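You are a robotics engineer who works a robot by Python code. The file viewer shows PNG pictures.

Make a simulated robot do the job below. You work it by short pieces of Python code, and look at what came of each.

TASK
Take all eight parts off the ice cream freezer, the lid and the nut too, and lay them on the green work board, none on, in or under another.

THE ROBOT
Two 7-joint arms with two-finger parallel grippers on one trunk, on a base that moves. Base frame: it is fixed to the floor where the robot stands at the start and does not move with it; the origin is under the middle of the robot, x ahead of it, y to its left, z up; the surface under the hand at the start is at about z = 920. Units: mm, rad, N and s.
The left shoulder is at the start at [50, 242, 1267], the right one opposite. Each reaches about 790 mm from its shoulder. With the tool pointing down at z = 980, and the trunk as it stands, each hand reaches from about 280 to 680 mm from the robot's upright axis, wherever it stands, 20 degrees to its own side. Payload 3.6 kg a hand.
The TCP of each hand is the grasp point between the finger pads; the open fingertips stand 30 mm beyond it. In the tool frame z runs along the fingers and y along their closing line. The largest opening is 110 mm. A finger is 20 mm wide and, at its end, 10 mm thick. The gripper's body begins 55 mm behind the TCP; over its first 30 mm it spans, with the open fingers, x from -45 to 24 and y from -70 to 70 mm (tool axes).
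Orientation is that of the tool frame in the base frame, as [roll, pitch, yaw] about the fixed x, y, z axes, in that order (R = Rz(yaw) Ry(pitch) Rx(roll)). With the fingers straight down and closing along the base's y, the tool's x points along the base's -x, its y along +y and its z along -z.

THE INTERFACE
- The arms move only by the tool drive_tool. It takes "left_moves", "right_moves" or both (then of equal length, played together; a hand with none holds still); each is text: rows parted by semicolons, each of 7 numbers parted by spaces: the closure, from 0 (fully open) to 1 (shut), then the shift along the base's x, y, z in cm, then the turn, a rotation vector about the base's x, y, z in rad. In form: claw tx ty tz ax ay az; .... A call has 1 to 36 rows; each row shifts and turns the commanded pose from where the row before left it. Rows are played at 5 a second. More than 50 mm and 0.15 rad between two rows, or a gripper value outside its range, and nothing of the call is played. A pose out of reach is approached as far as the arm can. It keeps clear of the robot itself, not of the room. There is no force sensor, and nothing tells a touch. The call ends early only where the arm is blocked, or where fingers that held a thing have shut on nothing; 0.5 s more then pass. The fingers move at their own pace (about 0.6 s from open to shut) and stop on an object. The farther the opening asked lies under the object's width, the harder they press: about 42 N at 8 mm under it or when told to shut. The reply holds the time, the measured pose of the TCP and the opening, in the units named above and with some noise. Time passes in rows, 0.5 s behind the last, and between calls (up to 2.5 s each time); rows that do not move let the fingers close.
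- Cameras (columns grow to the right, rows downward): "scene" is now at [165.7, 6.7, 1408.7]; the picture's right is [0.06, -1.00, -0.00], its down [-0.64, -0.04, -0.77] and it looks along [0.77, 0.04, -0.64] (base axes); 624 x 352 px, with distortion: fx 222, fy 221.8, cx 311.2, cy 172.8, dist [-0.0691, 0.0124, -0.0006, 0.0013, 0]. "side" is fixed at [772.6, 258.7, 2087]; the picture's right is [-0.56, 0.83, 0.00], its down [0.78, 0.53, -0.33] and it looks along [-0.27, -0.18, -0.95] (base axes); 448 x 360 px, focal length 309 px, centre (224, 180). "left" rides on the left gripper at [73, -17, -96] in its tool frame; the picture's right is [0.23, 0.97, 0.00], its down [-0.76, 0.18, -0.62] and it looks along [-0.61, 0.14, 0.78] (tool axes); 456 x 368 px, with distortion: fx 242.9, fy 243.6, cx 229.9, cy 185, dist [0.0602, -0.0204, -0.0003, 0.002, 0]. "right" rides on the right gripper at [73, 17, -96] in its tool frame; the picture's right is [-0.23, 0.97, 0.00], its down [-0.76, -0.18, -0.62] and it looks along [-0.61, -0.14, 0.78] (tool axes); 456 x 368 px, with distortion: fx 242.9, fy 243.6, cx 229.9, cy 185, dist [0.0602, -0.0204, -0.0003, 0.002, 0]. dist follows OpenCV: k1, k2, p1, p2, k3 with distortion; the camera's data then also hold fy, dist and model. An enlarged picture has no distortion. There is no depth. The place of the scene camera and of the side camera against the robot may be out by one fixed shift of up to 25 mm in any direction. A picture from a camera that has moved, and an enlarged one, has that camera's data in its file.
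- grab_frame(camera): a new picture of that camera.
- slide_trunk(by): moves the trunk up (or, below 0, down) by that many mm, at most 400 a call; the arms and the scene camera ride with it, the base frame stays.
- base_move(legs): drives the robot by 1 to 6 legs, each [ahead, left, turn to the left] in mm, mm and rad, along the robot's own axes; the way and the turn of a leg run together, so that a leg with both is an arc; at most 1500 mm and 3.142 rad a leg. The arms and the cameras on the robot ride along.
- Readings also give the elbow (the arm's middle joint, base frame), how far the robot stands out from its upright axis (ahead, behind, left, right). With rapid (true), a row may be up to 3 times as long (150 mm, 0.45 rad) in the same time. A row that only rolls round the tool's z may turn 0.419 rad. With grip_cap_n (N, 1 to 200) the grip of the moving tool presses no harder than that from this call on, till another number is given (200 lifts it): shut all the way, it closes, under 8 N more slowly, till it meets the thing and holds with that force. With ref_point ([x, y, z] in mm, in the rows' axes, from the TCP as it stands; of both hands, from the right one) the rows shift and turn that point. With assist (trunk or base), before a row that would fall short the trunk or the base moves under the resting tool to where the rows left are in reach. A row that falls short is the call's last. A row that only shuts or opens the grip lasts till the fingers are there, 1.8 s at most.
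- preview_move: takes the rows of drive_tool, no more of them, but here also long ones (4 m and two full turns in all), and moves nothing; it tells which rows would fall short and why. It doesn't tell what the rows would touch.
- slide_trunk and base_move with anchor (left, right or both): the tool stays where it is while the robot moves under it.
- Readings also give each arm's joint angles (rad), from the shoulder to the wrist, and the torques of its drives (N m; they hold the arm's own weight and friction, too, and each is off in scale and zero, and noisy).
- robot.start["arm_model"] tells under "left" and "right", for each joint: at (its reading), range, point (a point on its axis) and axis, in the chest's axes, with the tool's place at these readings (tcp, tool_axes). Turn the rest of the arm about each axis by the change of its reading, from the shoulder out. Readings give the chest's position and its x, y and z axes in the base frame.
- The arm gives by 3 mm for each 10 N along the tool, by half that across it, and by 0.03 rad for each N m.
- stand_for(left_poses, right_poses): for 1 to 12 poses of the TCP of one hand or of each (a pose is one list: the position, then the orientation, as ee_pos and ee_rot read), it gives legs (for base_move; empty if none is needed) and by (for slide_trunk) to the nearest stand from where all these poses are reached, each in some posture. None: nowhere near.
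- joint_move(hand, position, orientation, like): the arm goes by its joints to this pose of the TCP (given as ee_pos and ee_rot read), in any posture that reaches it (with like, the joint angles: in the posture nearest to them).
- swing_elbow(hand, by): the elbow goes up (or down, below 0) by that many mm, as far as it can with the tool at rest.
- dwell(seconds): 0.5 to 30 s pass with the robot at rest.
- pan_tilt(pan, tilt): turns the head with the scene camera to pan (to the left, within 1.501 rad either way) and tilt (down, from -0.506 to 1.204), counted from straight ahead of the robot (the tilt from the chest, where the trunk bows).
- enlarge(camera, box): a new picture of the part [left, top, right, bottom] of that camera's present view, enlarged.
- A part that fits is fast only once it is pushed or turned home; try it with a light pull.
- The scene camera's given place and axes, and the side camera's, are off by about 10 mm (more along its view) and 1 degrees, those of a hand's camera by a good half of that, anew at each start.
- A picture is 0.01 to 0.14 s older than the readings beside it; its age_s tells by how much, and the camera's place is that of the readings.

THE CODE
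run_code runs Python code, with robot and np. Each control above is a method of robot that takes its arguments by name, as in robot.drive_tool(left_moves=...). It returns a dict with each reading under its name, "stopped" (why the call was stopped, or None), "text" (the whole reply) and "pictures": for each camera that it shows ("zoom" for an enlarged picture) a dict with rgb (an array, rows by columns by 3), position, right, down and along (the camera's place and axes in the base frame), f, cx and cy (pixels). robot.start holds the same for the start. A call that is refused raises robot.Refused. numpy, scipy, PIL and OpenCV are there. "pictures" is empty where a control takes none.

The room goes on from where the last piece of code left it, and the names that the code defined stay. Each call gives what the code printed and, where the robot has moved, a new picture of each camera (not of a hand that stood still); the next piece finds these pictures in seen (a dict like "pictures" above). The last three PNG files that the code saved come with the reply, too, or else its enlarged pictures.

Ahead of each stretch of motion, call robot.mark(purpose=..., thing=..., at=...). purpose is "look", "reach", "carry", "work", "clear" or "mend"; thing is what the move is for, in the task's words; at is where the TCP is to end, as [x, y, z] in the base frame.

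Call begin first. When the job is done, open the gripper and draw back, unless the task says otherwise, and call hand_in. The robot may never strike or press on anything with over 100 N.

Request:
begin()

```text
The code runs in /workdir/runs/start0.
clock: 0.0
left_ee_pos: [336.4, 89.8, 1353.2]
left_ee_rot: [3.14, -0.003, -3.14]
left_finger_gap: 110.0
left_joint angles: [2.337, 0.471, -1.463, 1.768, -1.714, 2.302, -2.559]
left_joint torques: [12.55, -0.62, 4.53, -3.45, -0.05, -0.01, 0.13]
left_elbow: [272.6, 357.1, 1454.7]
right_ee_pos: [364.7, -189.9, 1309.8]
right_ee_rot: [3.141, -0.002, -3.141]
right_finger_gap: 110.0
right_joint angles: [2.299, 0.773, -1.574, 1.908, -1.817, 2.302, -2.773]
right_joint torques: [11.66, -2.24, 6.42, -3.32, -0.04, -0.05, 0.05]
right_elbow: [243.2, -437.7, 1414.3]
trunk travel left (down, up): [-382.0, 381.0]
robot x, y, heading: [-0.5, 0.7, -0.001]
stands out: [419.0, 272.0, 419.0, 501.0]
chest position: [30.8, 0.3, 1268.9]
chest axes: [[0.9964, 0.0, -0.0846], [0.0, 1.0, 0.0001], [0.0846, -0.0001, 0.9964]]
head pan, tilt: [0.058, 0.689]
at 0 s; pictures: scene, right, left, side
```

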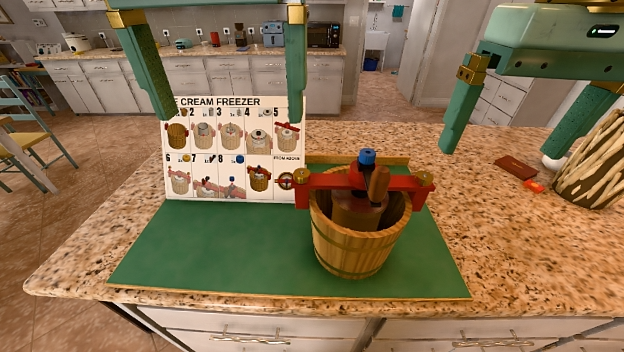

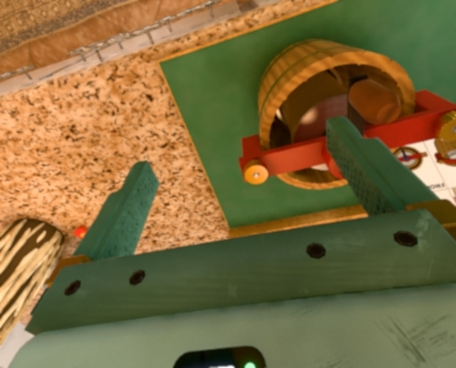

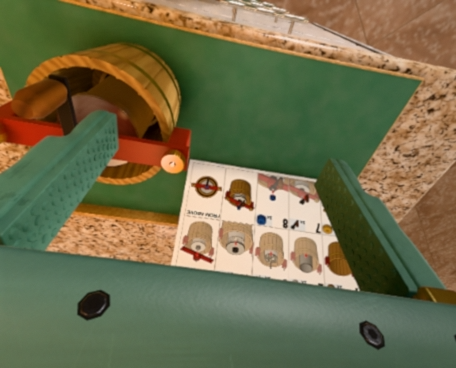

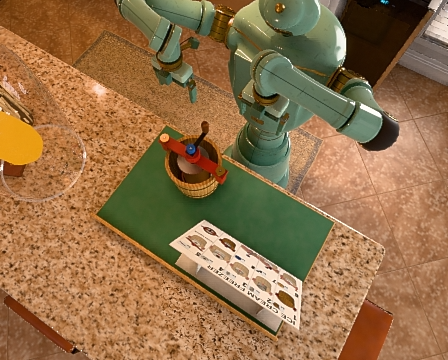

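```python
from PIL import Image
def sv(p,name):
    Image.fromarray(p['rgb']).save(name)
r=robot.enlarge(camera='scene',box=[155,90,315,210]); sv(r['pictures']['zoom'],'a.png'); print(r['text']); print(r['pictures']['zoom']['rgb'].shape)
r=robot.enlarge(camera='scene',box=[280,135,450,290]); sv(r['pictures']['zoom'],'b.png')
r=robot.enlarge(camera='side',box=[145,110,245,210]); sv(r['pictures']['zoom'],'c.png')
print(robot.start.keys())
print(robot.start['arm_model'])
for k,v in robot.start['pictures'].items(): print(k,{a:b for a,b in v.items() if a!='rgb'})
```

```text
2.79 times; it has an f, cx and cy of its own
(350, 624, 3)
dict_keys(['stopped', 'text', 'clock', 'left_ee_pos', 'left_ee_rot', 'left_finger_gap', 'left_joint angles', 'left_joint torques', 'left_elbow', 'right_ee_pos', 'right_ee_rot', 'right_finger_gap', 'right_joint angles', 'right_joint torques', 'right_elbow', 'trunk travel left (down, up)', 'robot x, y, heading', 'stands out', 'chest position', 'chest axes', 'head pan, tilt', 'pictures', 'arm_model'])
{'left': {'at': [2.33665, 0.47176, -1.46241, 1.76837, -1.71356, 2.30226, -2.5583], 'range': [[-1.15192, 2.96706], [-0.40143, 2.56563], [-2.56563, 2.56563], [0.03491, 2.51327], [-2.86234, 2.86234], [-2.86234, 2.86234], [-3.00197, 3.00197]], 'point': [[19.4, 173.7, 0.2], [19.4, 241.8, 0.2], [79.5, 284.3, 58.0], [227.0, 357.7, 204.3], [257.8, 277.4, 248.4], [281.2, 89.9, 299.8], [285.8, 89.9, 245.0]], 'axis': [[0.0, -1.0, 0.0001], [-0.6934, 0.0, 0.7205], [-0.6418, -0.4545, -0.6177], [0.7248, -0.0964, -0.6822], [-0.1196, 0.9575, -0.2624], [0.4325, 0.7238, 0.5377], [-0.0838, 0.0008, 0.9965]], 'slides': [False, False, False, False, False, False, False], 'tcp': [297.2, 89.8, 110.5], 'tool_axes': [[-0.9965, -0.0013, -0.0838], [-0.0012, 1.0, -0.0009], [0.0838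, -0.0008, -0.9965]]}, 'right': {'at': [2.2986, 0.7737, -1.57446, 1.90782, -1.81741, 2.30244, -2.77298], 'range': [[-1.15192, 2.96706], [-0.40143, 2.56563], [-2.56563, 2.56563], [0.03491, 2.51327], [-2.86234, 2.86234], [-2.86234, 2.86234], [-3.00197, 3.00197]], 'point': [[19.4, -173.6, 0.2], [19.4, -241.6, 0.2], [69.4, -307.0, 44.8], [201.3, -438.8, 162.3], [250.3, -367.6, 205.5], [312.6, -190.1, 260.1], [317.2, -190.1, 205.3]], 'axis': [[0.0, -1.0, 0.0001], [0.6656, 0.0, -0.7463], [0.5339, -0.6987, 0.4762], [-0.6636, 0.0027, 0.7481], [0.318, 0.9062, 0.2788], [-0.2693, 0.8078, -0.5244], [0.0841, 0.0003, -0.9965]], 'slides': [False, False, False, False, False, False, False], 'tcp': [328.6, -190.1, 70.8], 'tool_axes': [[-0.9965, -0.0006, -0.0841], [-0.0006, 1.0, 0.0003], [0.0841, 0.0003, -0.9965]]}}
scene {'position': array([ 165.7,    6.7, 1408.7]), 'right': array([ 5.820e-02, -9.983e-01, -1.000e-04]), 'down': array([-0.6356, -0.037 , -0.7712]), 'along': array([ 0.7699,  0.0449, -0.6366]), 'f': 222.0, 'cx': 311.2, 'cy': 172.8, 'fy': 221.8, 'dist': array([-0.0691,  0.0124, -0.0006,  0.0013,  0.    ]), 'model': 'radial', 'age_s': 0.09}
right {'position': array([ 291.5, -173.7, 1405.1]), 'right': array([2.245e-01, 9.745e-01, 6.000e-04]), 'down': array([ 0.763 , -0.1762,  0.6219]), 'along': array([ 0.6061, -0.1392, -0.7831]), 'f': 242.9, 'cx': 229.9, 'cy': 185.0, 'fy': 243.6, 'dist': array([ 0.0602, -0.0204, -0.0003,  0.002 ,  0.    ]), 'model': 'radial', 'age_s': 0.11}
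left {'position': array([ 265.2,   72.3, 1447.6]), 'right': array([-2.283e-01,  9.736e-01, -2.000e-04]), 'down': array([0.7627, 0.179 , 0.6215]), 'along': array([ 0.6051,  0.1417, -0.7835]), 'f': 242.9, 'cx': 229.9, 'cy': 185.0, 'fy': 243.6, 'dist': array([ 0.0602, -0.0204, -0.0003,  0.002 ,  0.    ]), 'model': 'radial', 'age_s': 0.116}
side {'position': array([ 772.6,  258.7, 2087. ]), 'right': array([-0.5643,  0.8256,  0.    ]), 'down': array([ 0.7808,  0.5337, -0.325 ]), 'along': array([-0.2683, -0.1834, -0.9457]), 'f': 308.6, 'cx': 224.0, 'cy': 180.0, 'age_s': 0.087}
at 0 s; pictures: a.png, b.png, c.png
```

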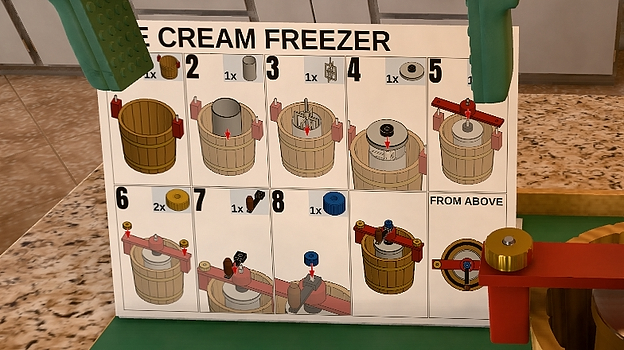

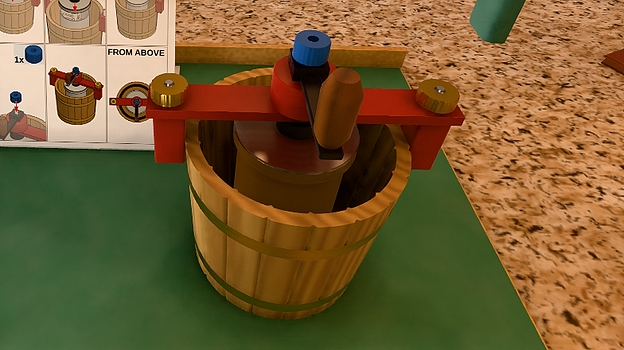

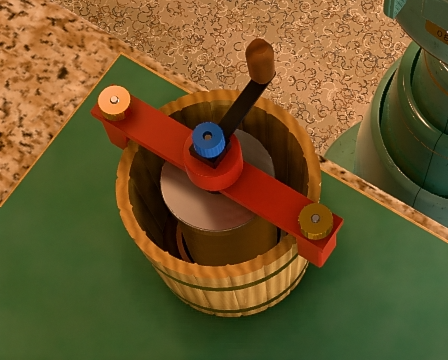

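```python
def zoom(cam,box,name,scale=2):
    r=robot.enlarge(camera=cam,box=box); p=r['pictures']['zoom']
    im=Image.fromarray(p['rgb']); im=im.resize((int(im.width*scale),int(im.height*scale)),Image.LANCZOS); im.save(name); return p
zoom('scene',[160,100,250,155],'a.png');zoom('scene',[220,100,310,155],'b.png');zoom('scene',[160,150,250,205],'c.png')
```

```text
at 0 s; pictures: a.png, b.png, c.png
```

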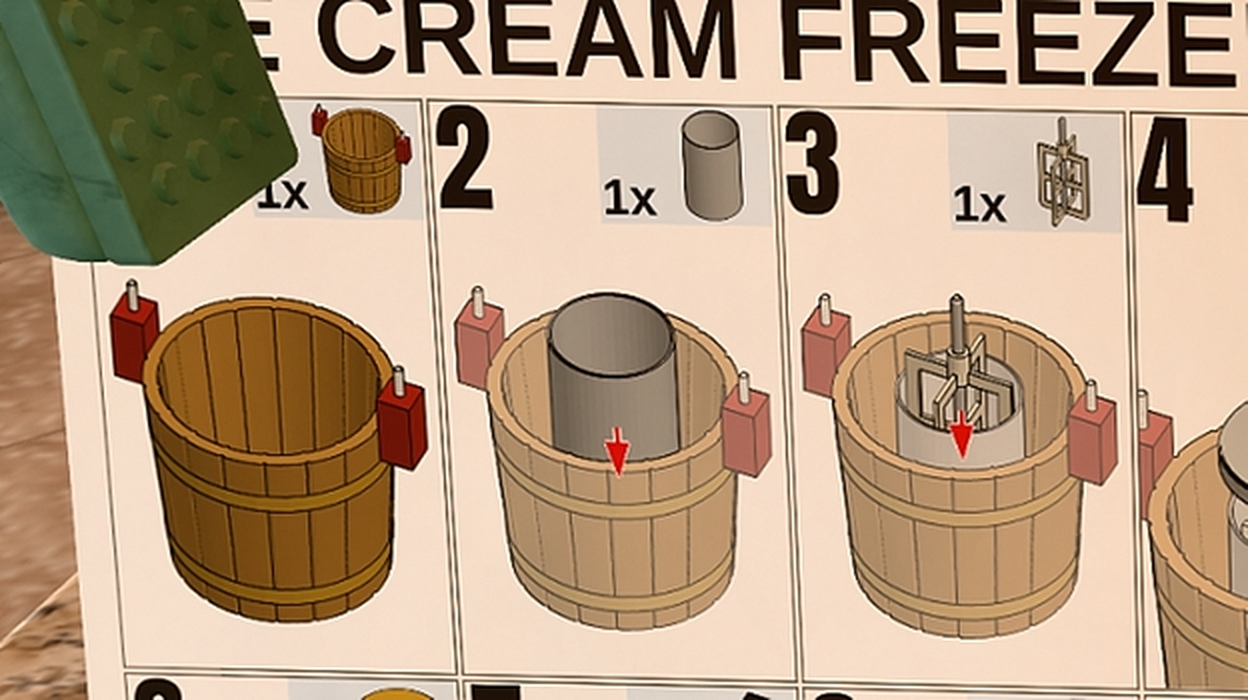

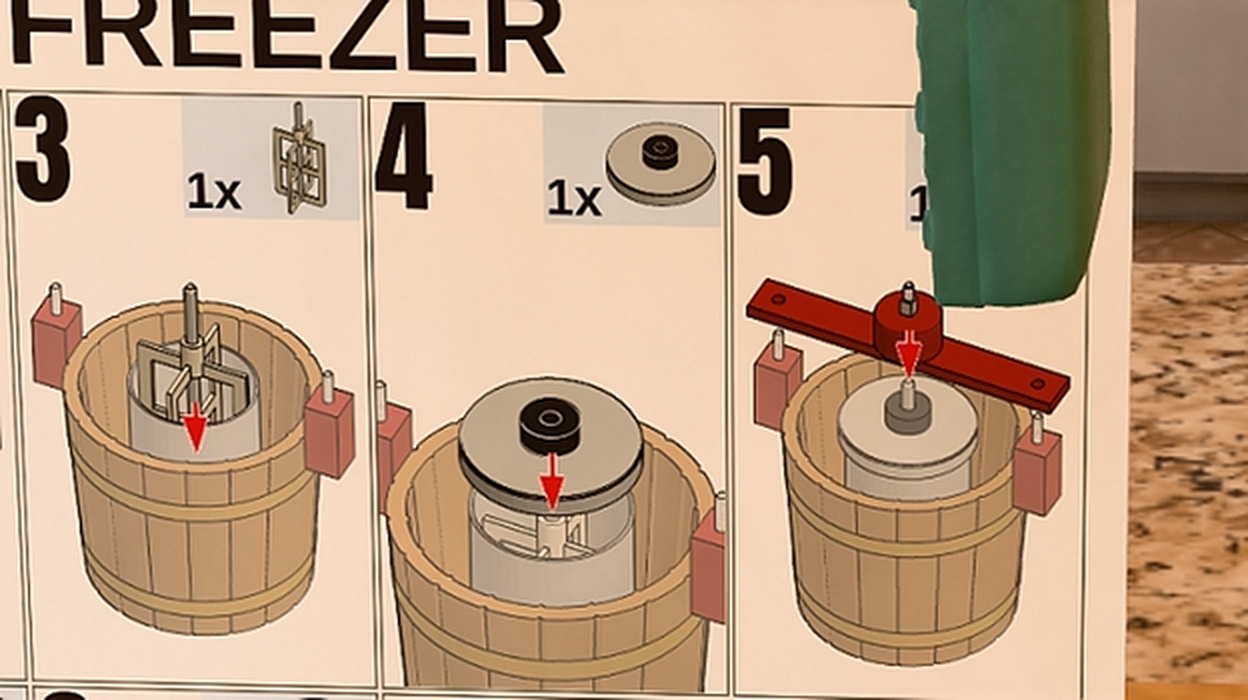

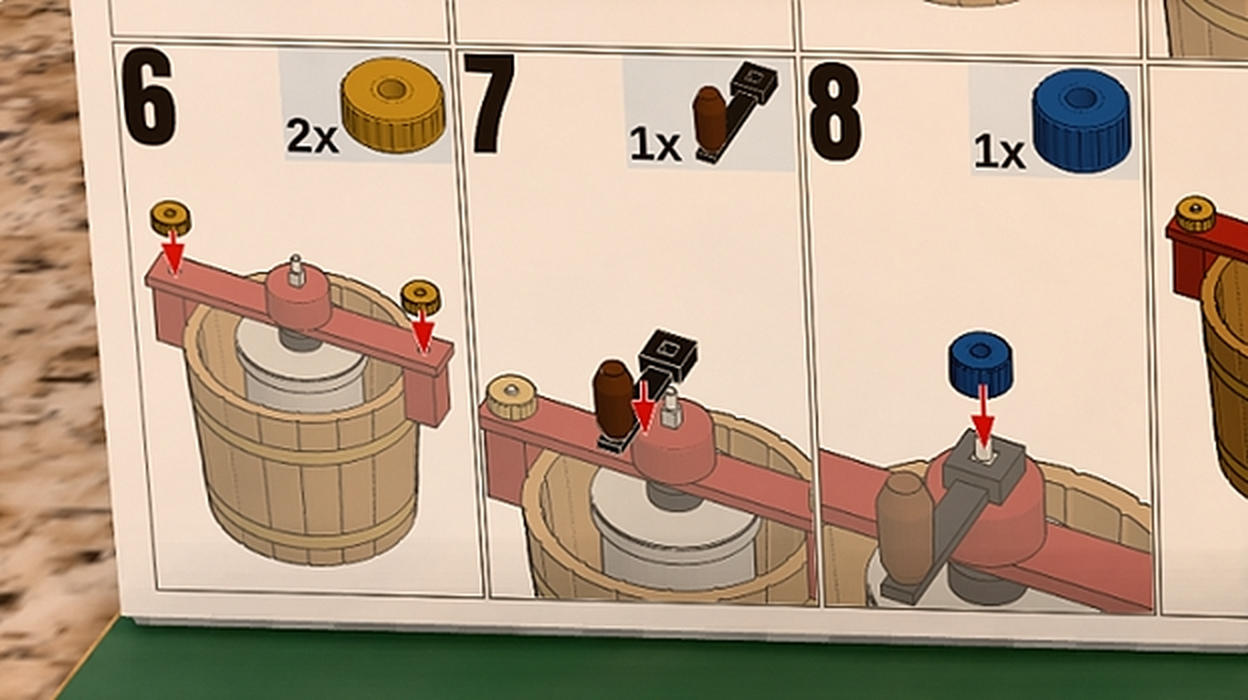

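```python
Z={}
zoom('scene',[235,150,325,205],'a.png')
Z['s1']=zoom('scene',[285,140,389,199],'b.png');Z['s2']=zoom('scene',[340,140,444,199],'c.png')
for k in Z: print({a:b for a,b in Z[k].items() if a!='rgb'})
```

```text
{'position': array([ 165.7,    6.7, 1408.7]), 'right': array([ 5.820e-02, -9.983e-01, -1.000e-04]), 'down': array([-0.6356, -0.037 , -0.7712]), 'along': array([ 0.7699,  0.0449, -0.6366]), 'f': 1305.4, 'cx': 158.6, 'cy': 194.4, 'age_s': 0.09}
{'position': array([ 165.7,    6.7, 1408.7]), 'right': array([ 5.820e-02, -9.983e-01, -1.000e-04]), 'down': array([-0.6356, -0.037 , -0.7712]), 'along': array([ 0.7699,  0.0449, -0.6366]), 'f': 1285.6, 'cx': -165.1, 'cy': 194.1, 'age_s': 0.09}
at 0 s; pictures: a.png, b.png, c.png
```

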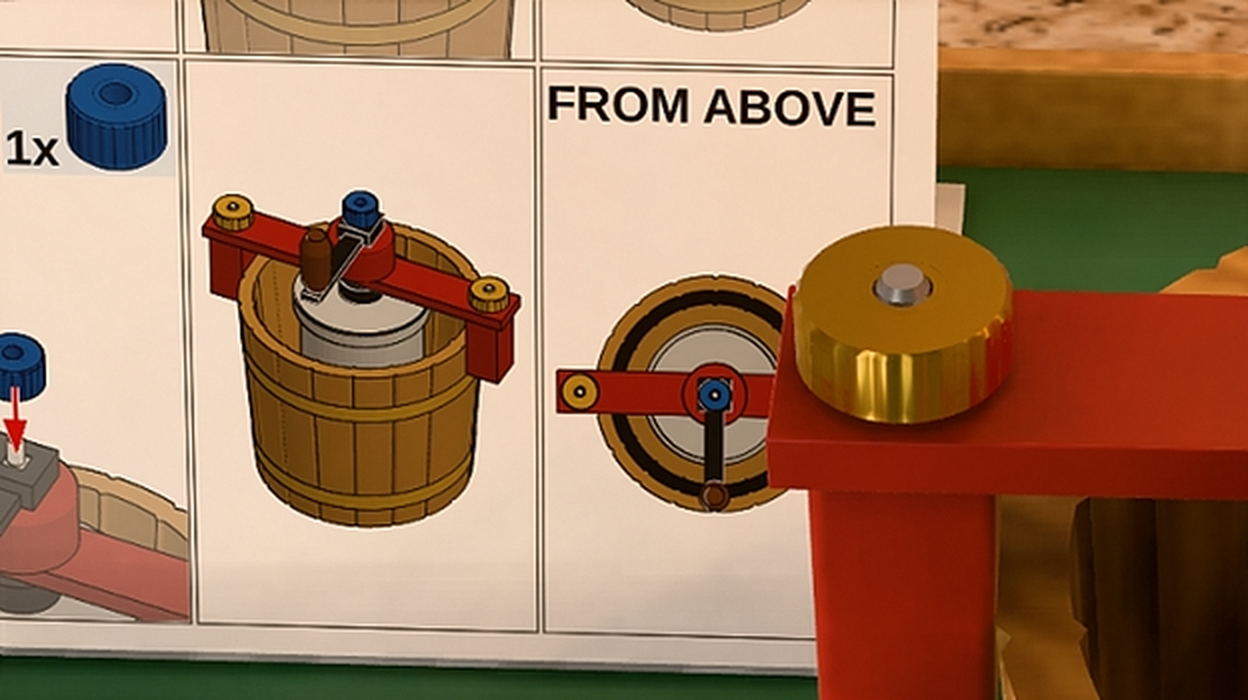

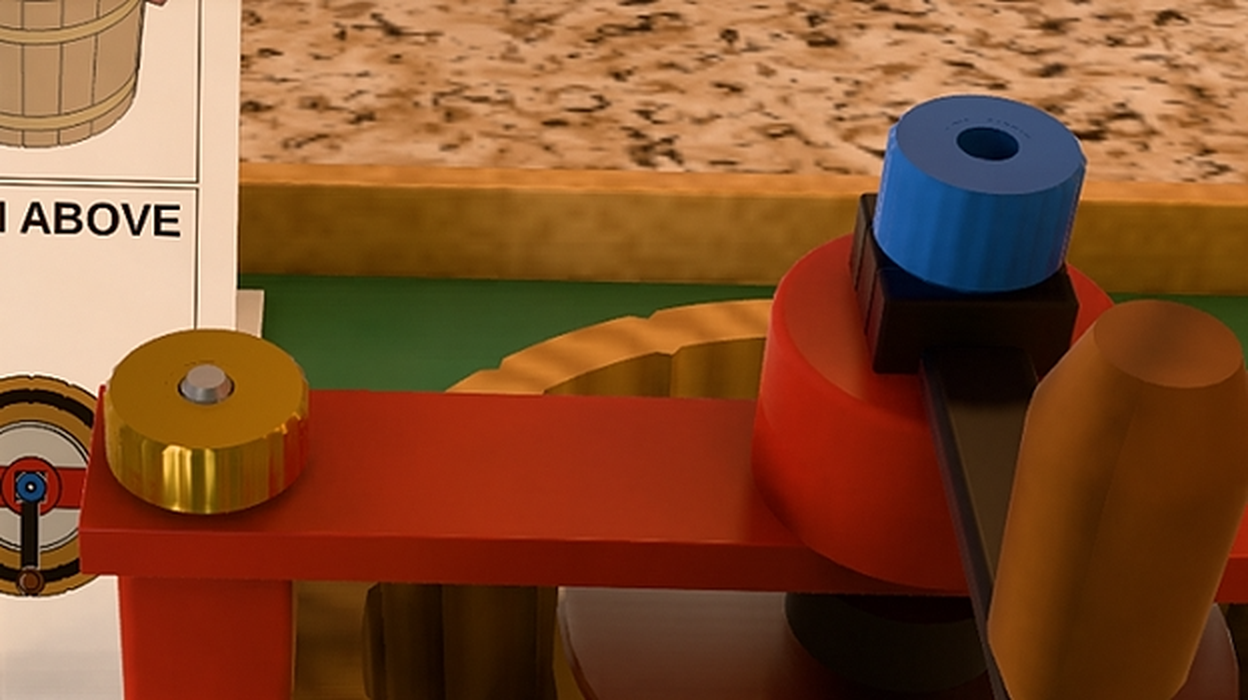

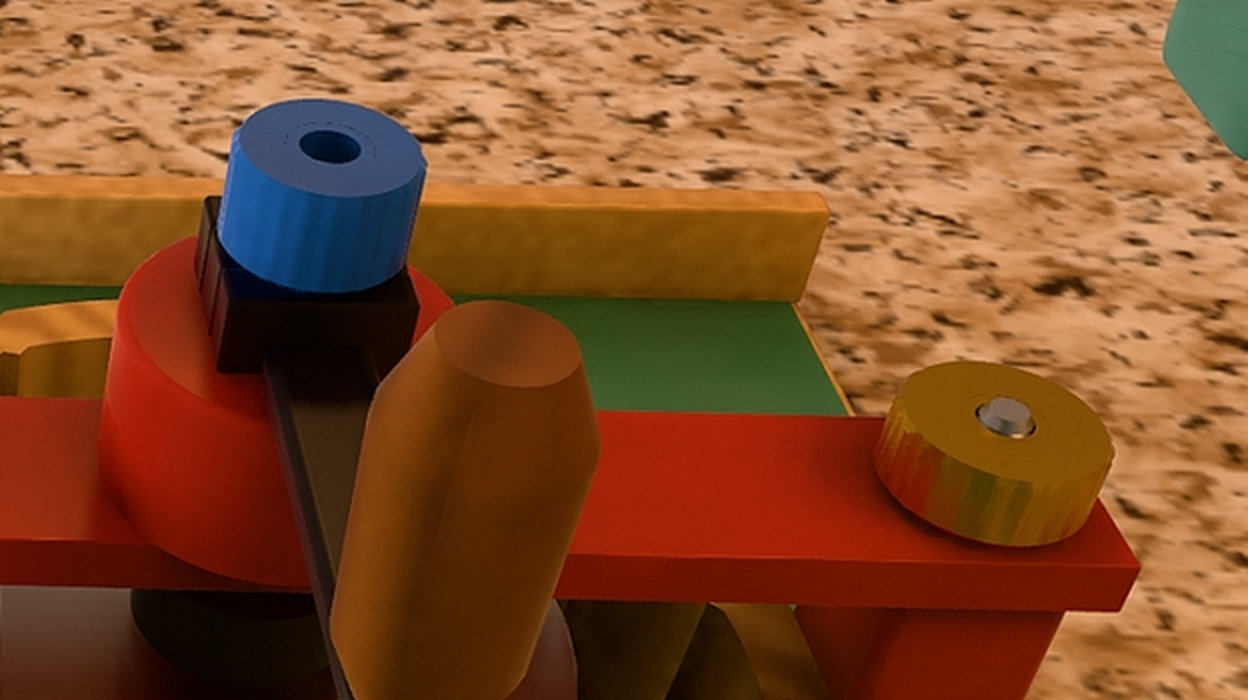

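```python
Z['d1']=zoom('side',[155,115,235,195],'a.png',2.5)
Z['r1']=zoom('right',[225,100,345,200],'b.png',2.5)
Z['l1']=zoom('left',[110,110,230,210],'c.png',2.5)
for k in Z: print(k,{a:b for a,b in Z[k].items() if a!='rgb'},Z[k]['rgb'].shape)
```

```text
s1 {'position': array([ 165.7,    6.7, 1408.7]), 'right': array([ 5.820e-02, -9.983e-01, -1.000e-04]), 'down': array([-0.6356, -0.037 , -0.7712]), 'along': array([ 0.7699,  0.0449, -0.6366]), 'f': 1305.4, 'cx': 158.6, 'cy': 194.4, 'age_s': 0.09} (350, 624, 3)
s2 {'position': array([ 165.7,    6.7, 1408.7]), 'right': array([ 5.820e-02, -9.983e-01, -1.000e-04]), 'down': array([-0.6356, -0.037 , -0.7712]), 'along': array([ 0.7699,  0.0449, -0.6366]), 'f': 1285.6, 'cx': -165.1, 'cy': 194.1, 'age_s': 0.09} (350, 624, 3)
d1 {'position': array([ 772.6,  258.7, 2087. ]), 'right': array([-0.5643,  0.8256,  0.    ]), 'down': array([ 0.7808,  0.5337, -0.325 ]), 'along': array([-0.2683, -0.1834, -0.9457]), 'f': 1388.8, 'cx': 354.5, 'cy': 292.5, 'age_s': 0.087} (360, 448, 3)
r1 {'position': array([ 291.5, -173.7, 1405.1]), 'right': array([2.245e-01, 9.745e-01, 6.000e-04]), 'down': array([ 0.763 , -0.1762,  0.6219]), 'along': array([ 0.6061, -0.1392, -0.7831]), 'f': 912.7, 'cx': 24.1, 'cy': 316.1, 'age_s': 0.11} (373, 456, 3)
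l1 {'position': array([ 265.2,   72.3, 1447.6]), 'right': array([-2.283e-01,  9.736e-01, -2.000e-04]), 'down': array([0.7627, 0.179 , 0.6215]), 'along': array([ 0.6051,  0.1417, -0.7835]), 'f': 912.0, 'cx': 450.4, 'cy': 278.9, 'age_s': 0.116} (373, 456, 3)
at 0 s; pictures: a.png, b.png, c.png
```

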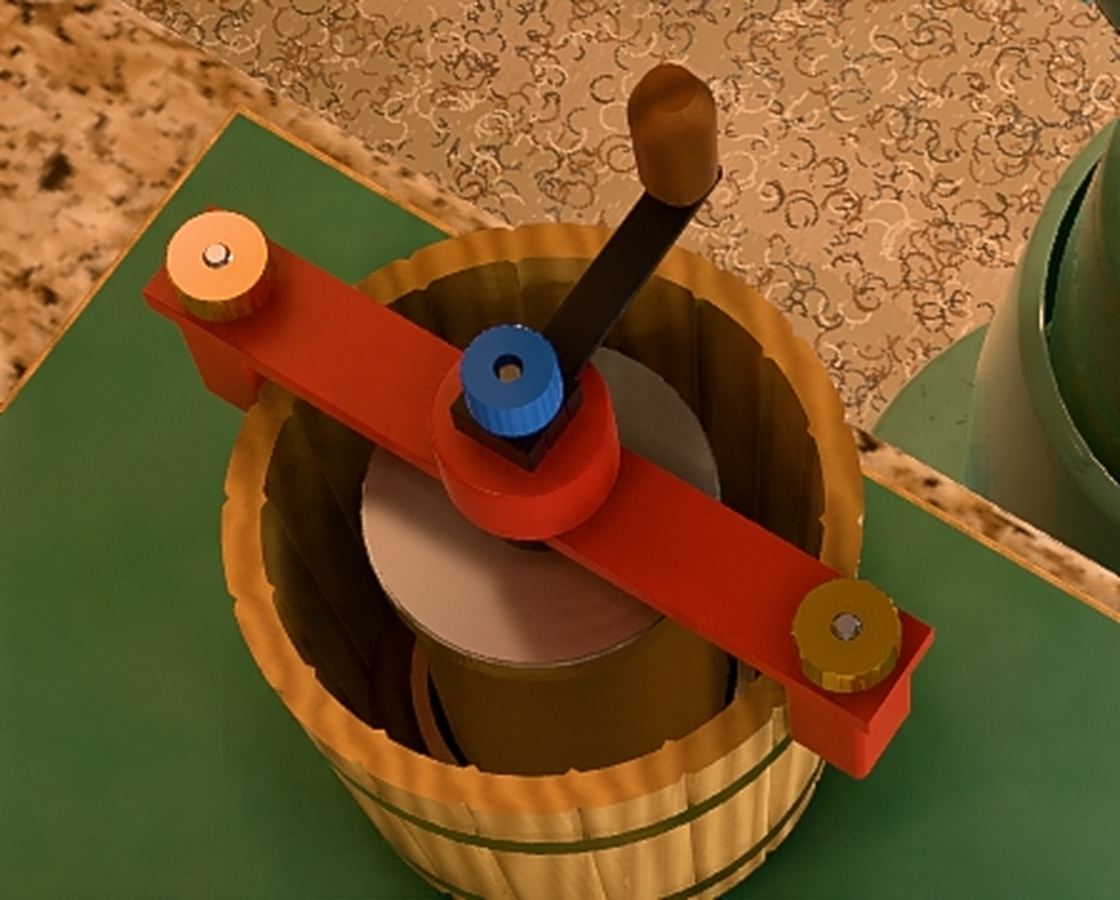

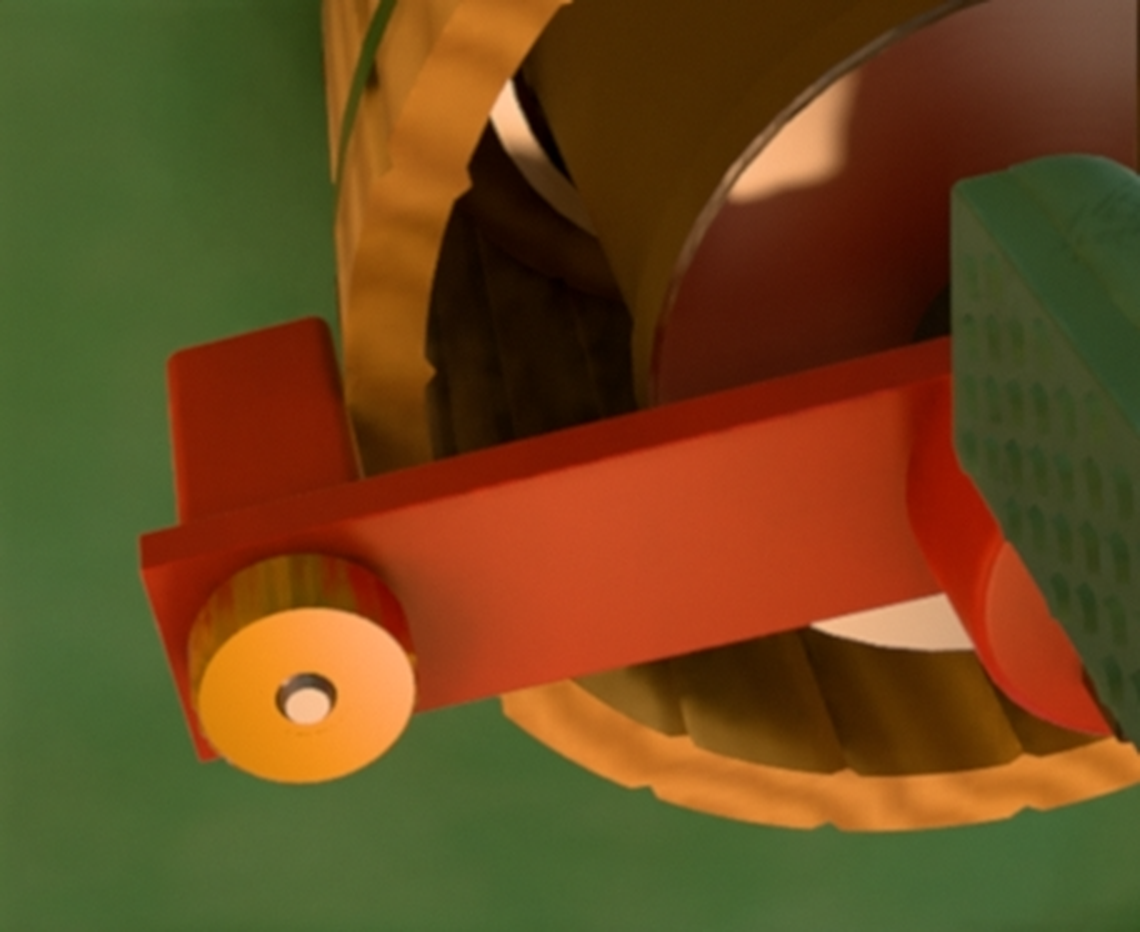

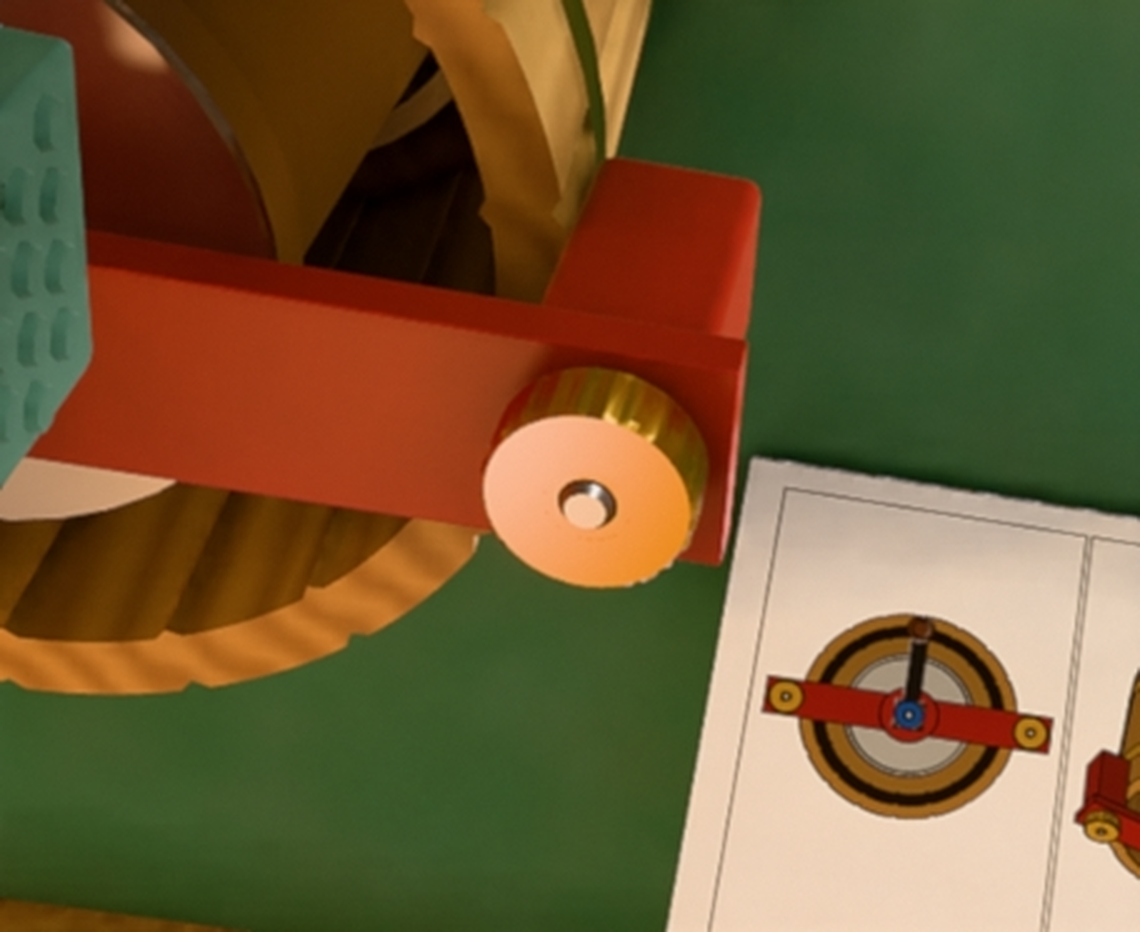

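```python
import cv2
def ray(p,u,v,s=1):
    u=u/s; v=v/s
    if 'dist' in p and p.get('dist') is not None:
        K=np.array([[p['f'],0,p['cx']],[0,p.get('fy',p['f']),p['cy']],[0,0,1]])
        x,y=cv2.undistortPoints(np.array([[[u,v]]],float),K,np.array(p['dist']))[0,0]
    else:
        x=(u-p['cx'])/p['f'];y=(v-p['cy'])/p['f']
    d=np.array(p['along'])+x*np.array(p['right'])+y*np.array(p['down'])
    return np.array(p['position'],float),d/np.linalg.norm(d)
def tri(rs):
    A=np.zeros((3,3));b=np.zeros(3)
    for o,d in rs:
        M=np.eye(3)-np.outer(d,d);A+=M;b+=M@o
    X=np.linalg.solve(A,b)
    return X.round(1),[round(float(np.linalg.norm(np.cross(X-o,d))),1) for o,d in rs]
def atz(r,z):
    o,d=r; return (o+d*(z-o[2])/d[2]).round(1)
def proj(p,X,s=1):
    d=np.array(X,float)-p['position']; z=d@p['along']; x=d@p['right']/z; y=d@p['down']/z
    if 'dist' in p and p.get('dist') is not None:
        k1,k2,p1,p2,k3=p['dist']; r2=x*x+y*y; c=1+k1*r2+k2*r2*r2+k3*r2**3
        x,y=x*c+2*p1*x*y+p2*(r2+2*x*x), y*c+p1*(r2+2*y*y)+2*p2*x*y
    return np.array([(p['f']*x+p['cx'])*s,(p.get('fy',p['f'])*y+p['cy'])*s])
L=[ray(Z['s1'],206,386,2),ray(Z['d1'],847,627,2.5),ray(Z['l1'],586,502,2.5)]
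R=[ray(Z['s2'],1006,420,2),ray(Z['d1'],217,255,2.5),ray(Z['r1'],306,696,2.5)]
B=[ray(Z['s1'],987,143,2),ray(Z['d1'],508,366,2.5)]
print(tri(L),tri(L[:2]),tri(L[1:]));print(tri(R),tri(R[:2]),tri(R[1:]),tri(R[::2]));print(tri(B))
print('handle',tri([ray(Z['s2'],508,343,2),ray(Z['d1'],668,89,2.5)]))
P=robot.start['pictures']
for nm,a,b in [('near right',(471,297),(166,127)),('near left',(108,283),(335,222)),('far right',(408,167),(98,214))]:
    print(nm,tri([ray(P['scene'],*a),ray(P['side'],*b)]),atz(ray(P['scene'],*a),930),atz(ray(P['side'],*b),930))
Z['r2']=zoom('right',[336,60,456,180],'b.png',2.5)
Z['l2']=zoom('left',[0,50,120,170],'c.png',2.5)
Z['d2']=zoom('side',[85,115,345,345],'a.png',2.5)
```

```text
(array([ 483.7,   41.7, 1142.5]), [2.6, 6.2, 7.6]) (array([ 485.3,   45.6, 1143.3]), [2.6, 2.6]) (array([ 483.5,   40.3, 1137.9]), [6.6, 6.6])
(array([ 490.3, -183.2, 1140.3]), [5.8, 4.9, 2.2]) (array([ 491.3, -183.2, 1141.4]), [5.2, 5.2]) (array([ 491.1, -181.8, 1134.7]), [1.1, 1.1]) (array([ 479.6, -181.8, 1152. ]), [0.6, 0.6])
(array([ 488.4,  -69. , 1191.9]), [3.9, 3.9])
handle (array([ 403.3,  -72.2, 1222.2]), [4.4, 4.4])
near right (array([ 372.1, -327.7,  894.7]), [9.2, 9.2]) [ 357.7 -314.8  930. ] [ 387.3 -300.7  930. ]
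near left (array([340.5, 479.3, 916.9]), [0.8, 0.8]) [335.5 467.4 930. ] [346.  476.3 930. ]
far right (array([ 829.9, -307.8,  902.1]), [8.3, 8.3]) [ 796.6 -299.6  930. ] [ 829.3 -285.5  930. ]
at 0 s; pictures: b.png, c.png, a.png
```

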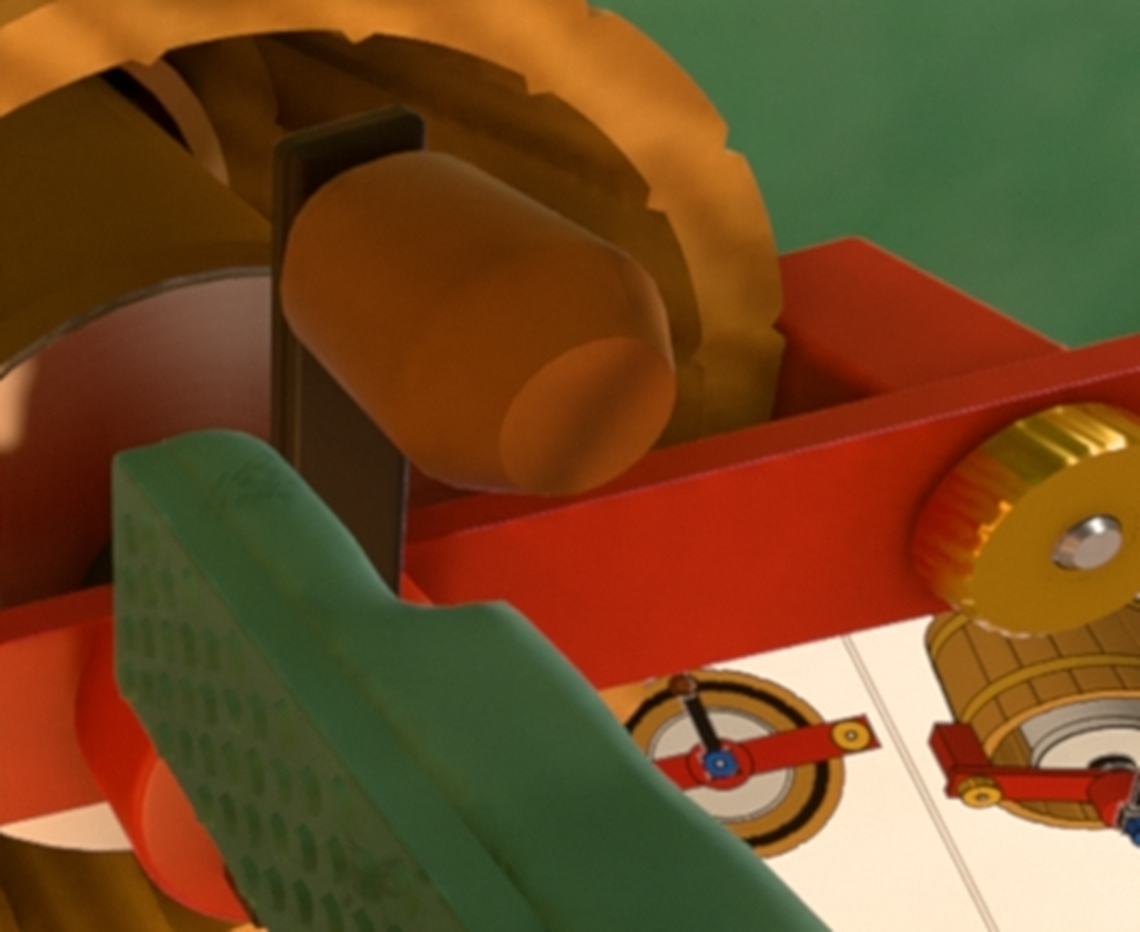

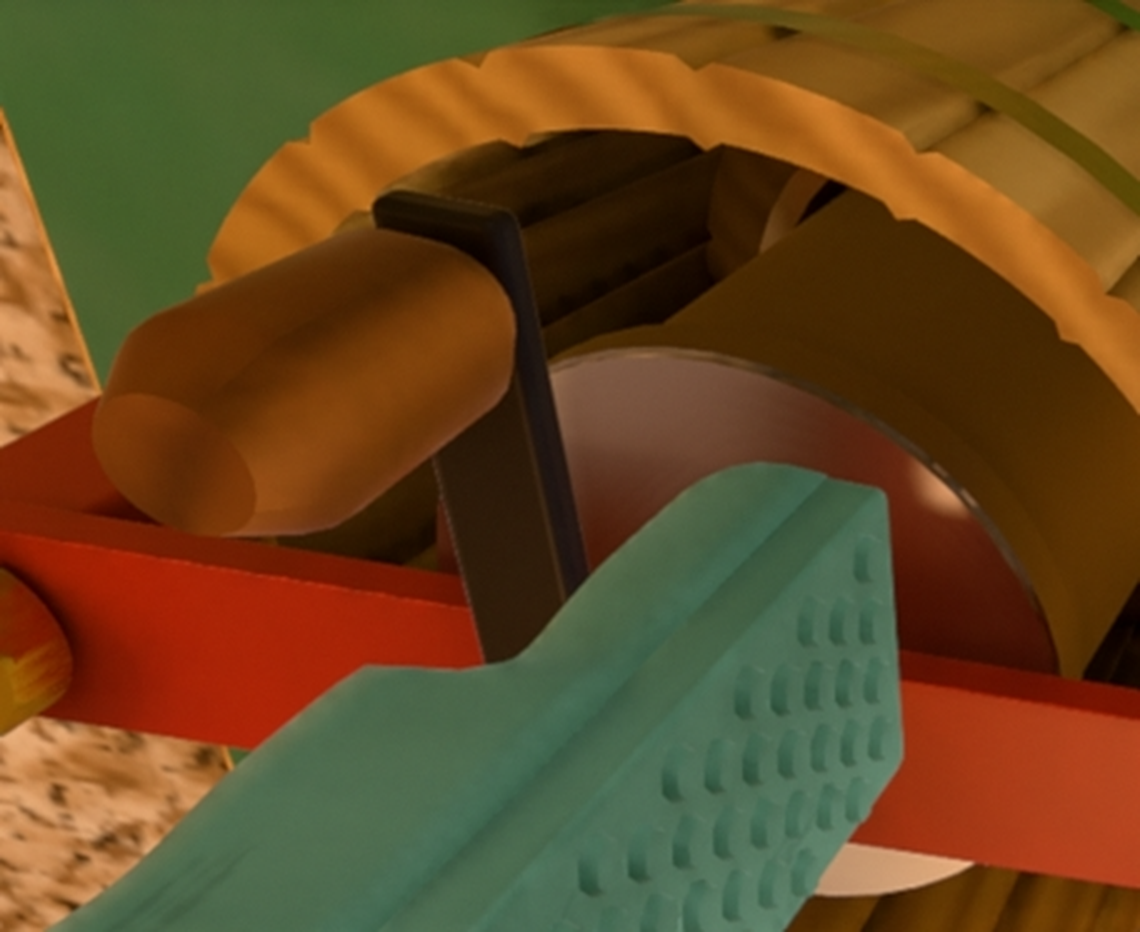

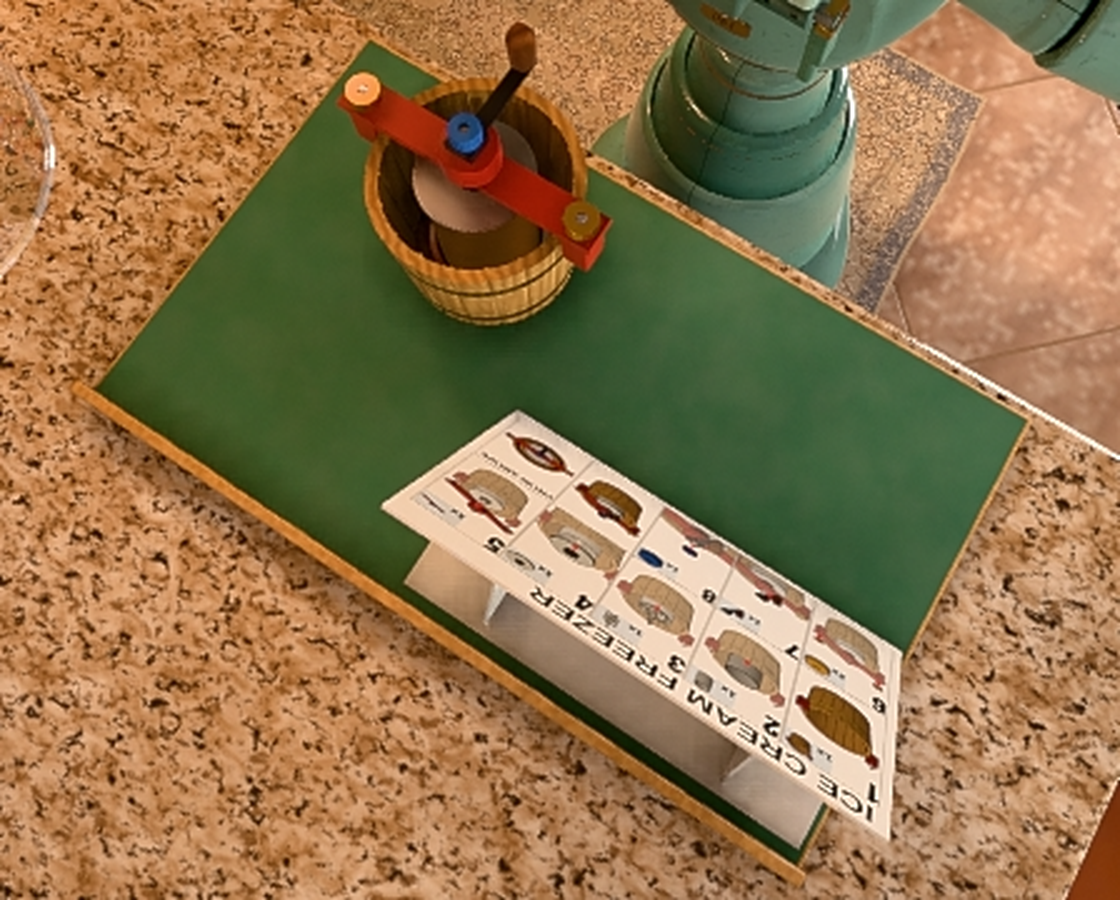

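```python
Z['s3']=zoom('scene',[420,60,624,175],'a.png',2)
Z['s4']=zoom('scene',[130,40,320,147],'b.png',2)
Z['d3']=zoom('side',[135,40,215,115],'c.png',2.5)
```

```text
at 0 s; pictures: a.png, b.png, c.png
```

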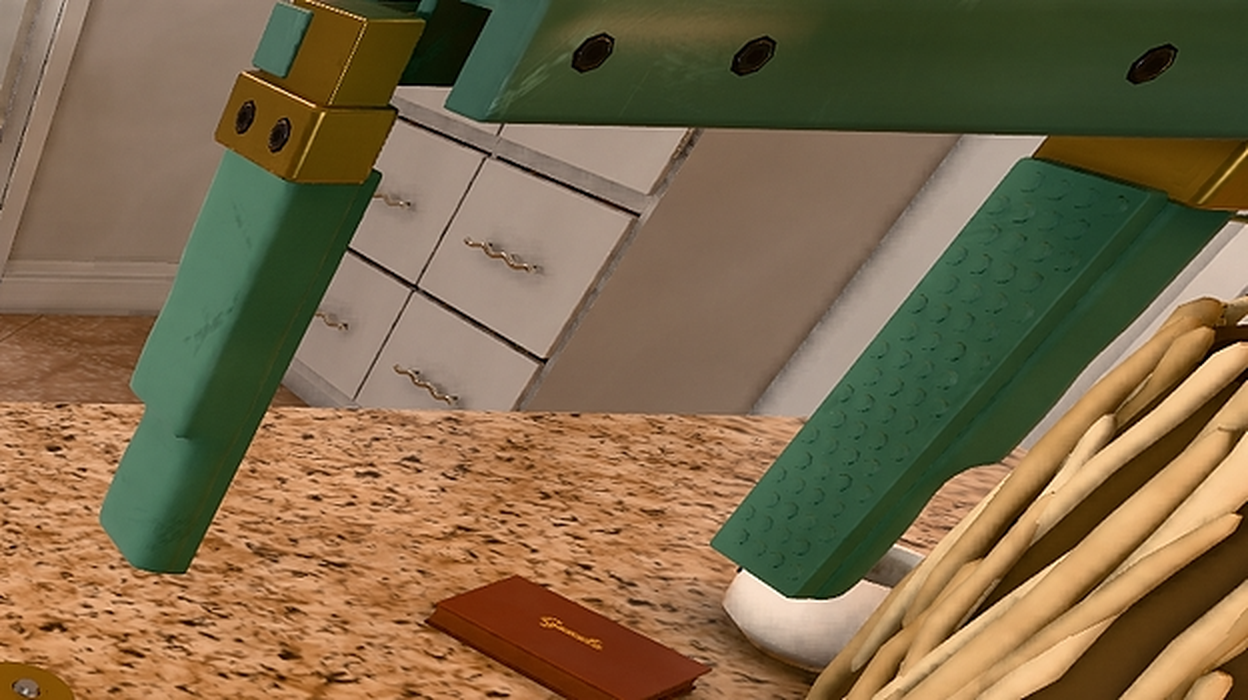

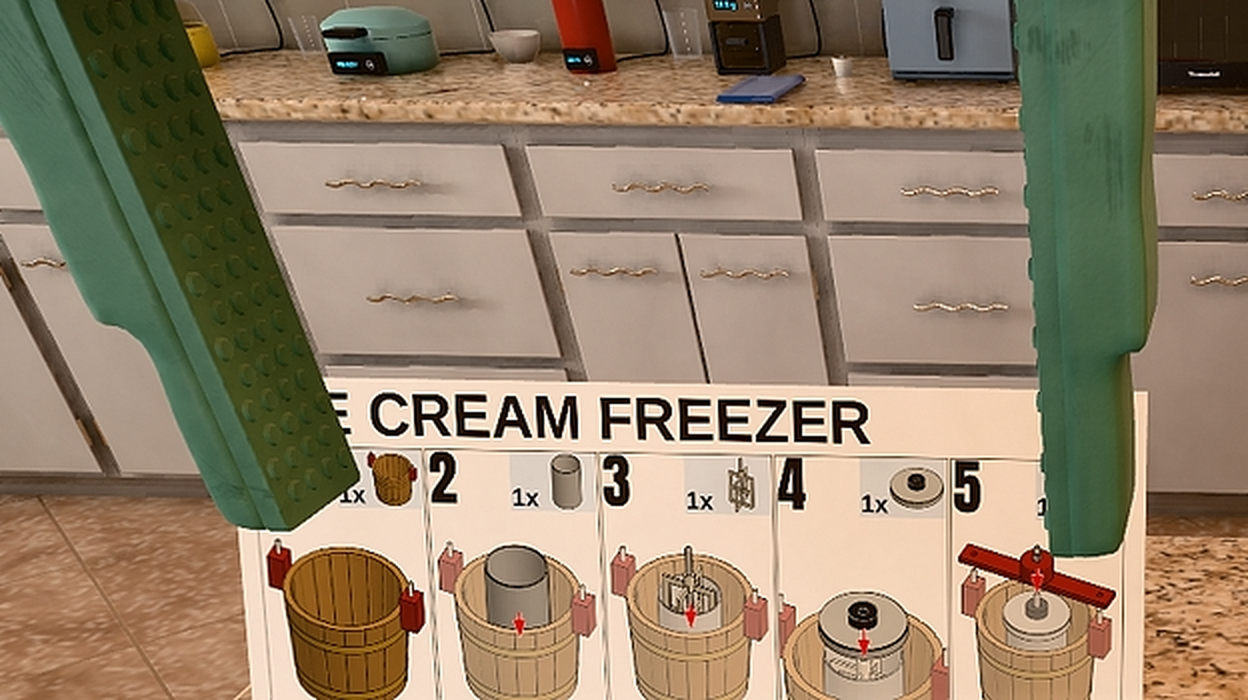

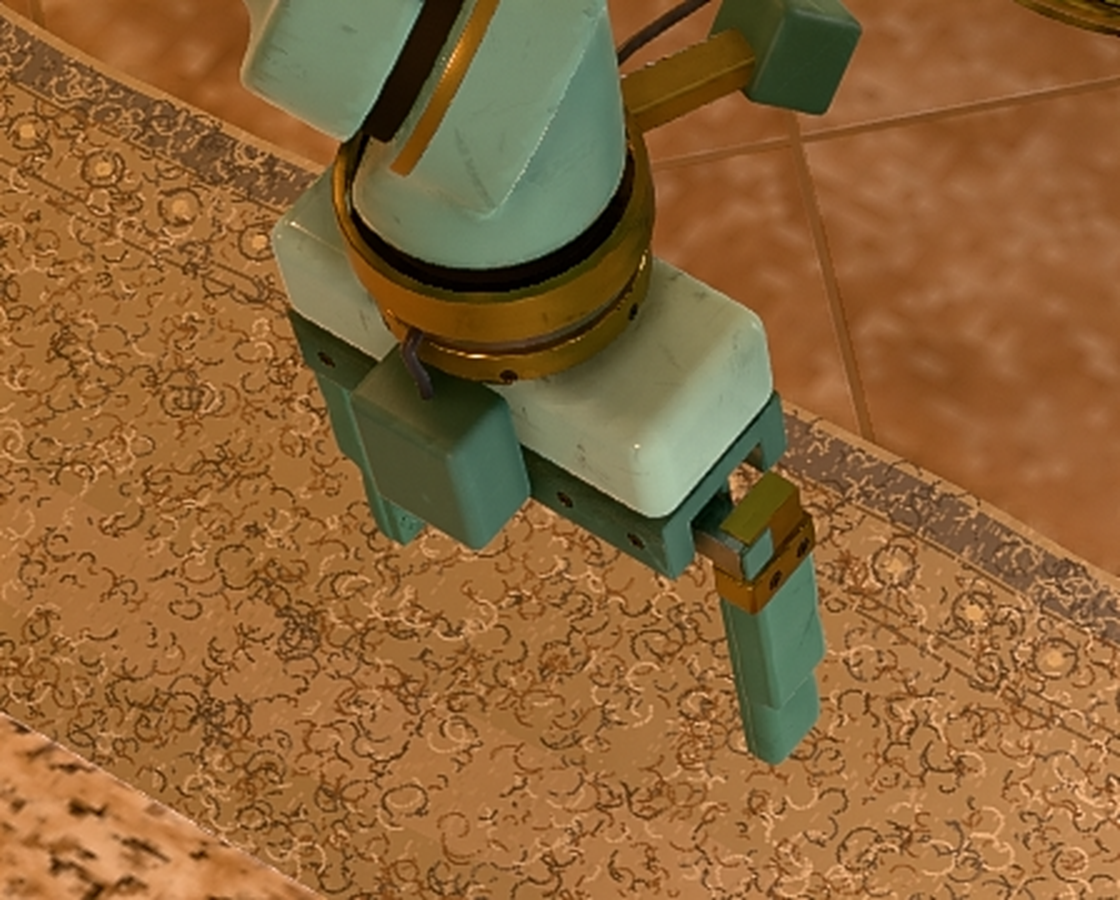

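```python
def zooms(items,name,scale=2):
    ims=[]
    for key,cam,box in items:
        r=robot.enlarge(camera=cam,box=[int(round(b)) for b in box]); p=r['pictures']['zoom']; p['cam']=cam; Z[key]=p
        im=Image.fromarray(p['rgb']); ims.append(im.resize((int(im.width*scale),int(im.height*scale)),Image.LANCZOS))
    W=sum(i.width for i in ims);H=max(i.height for i in ims)
    o=Image.new('RGB',(W,H));x=0
    for i in ims: o.paste(i,(x,0));x+=i.width
    o.save(name); print(name,[i.size for i in ims])
zooms([('r3','right',[70,140,190,240]),('r4','right',[300,100,420,200])],'a.png',2)
zooms([('l3','left',[30,95,150,195]),('l4','left',[290,140,410,240])],'b.png',2)
```

```text
a.png [(912, 746), (912, 746)]
b.png [(912, 746), (912, 746)]
at 0 s; pictures: a.png, b.png
```

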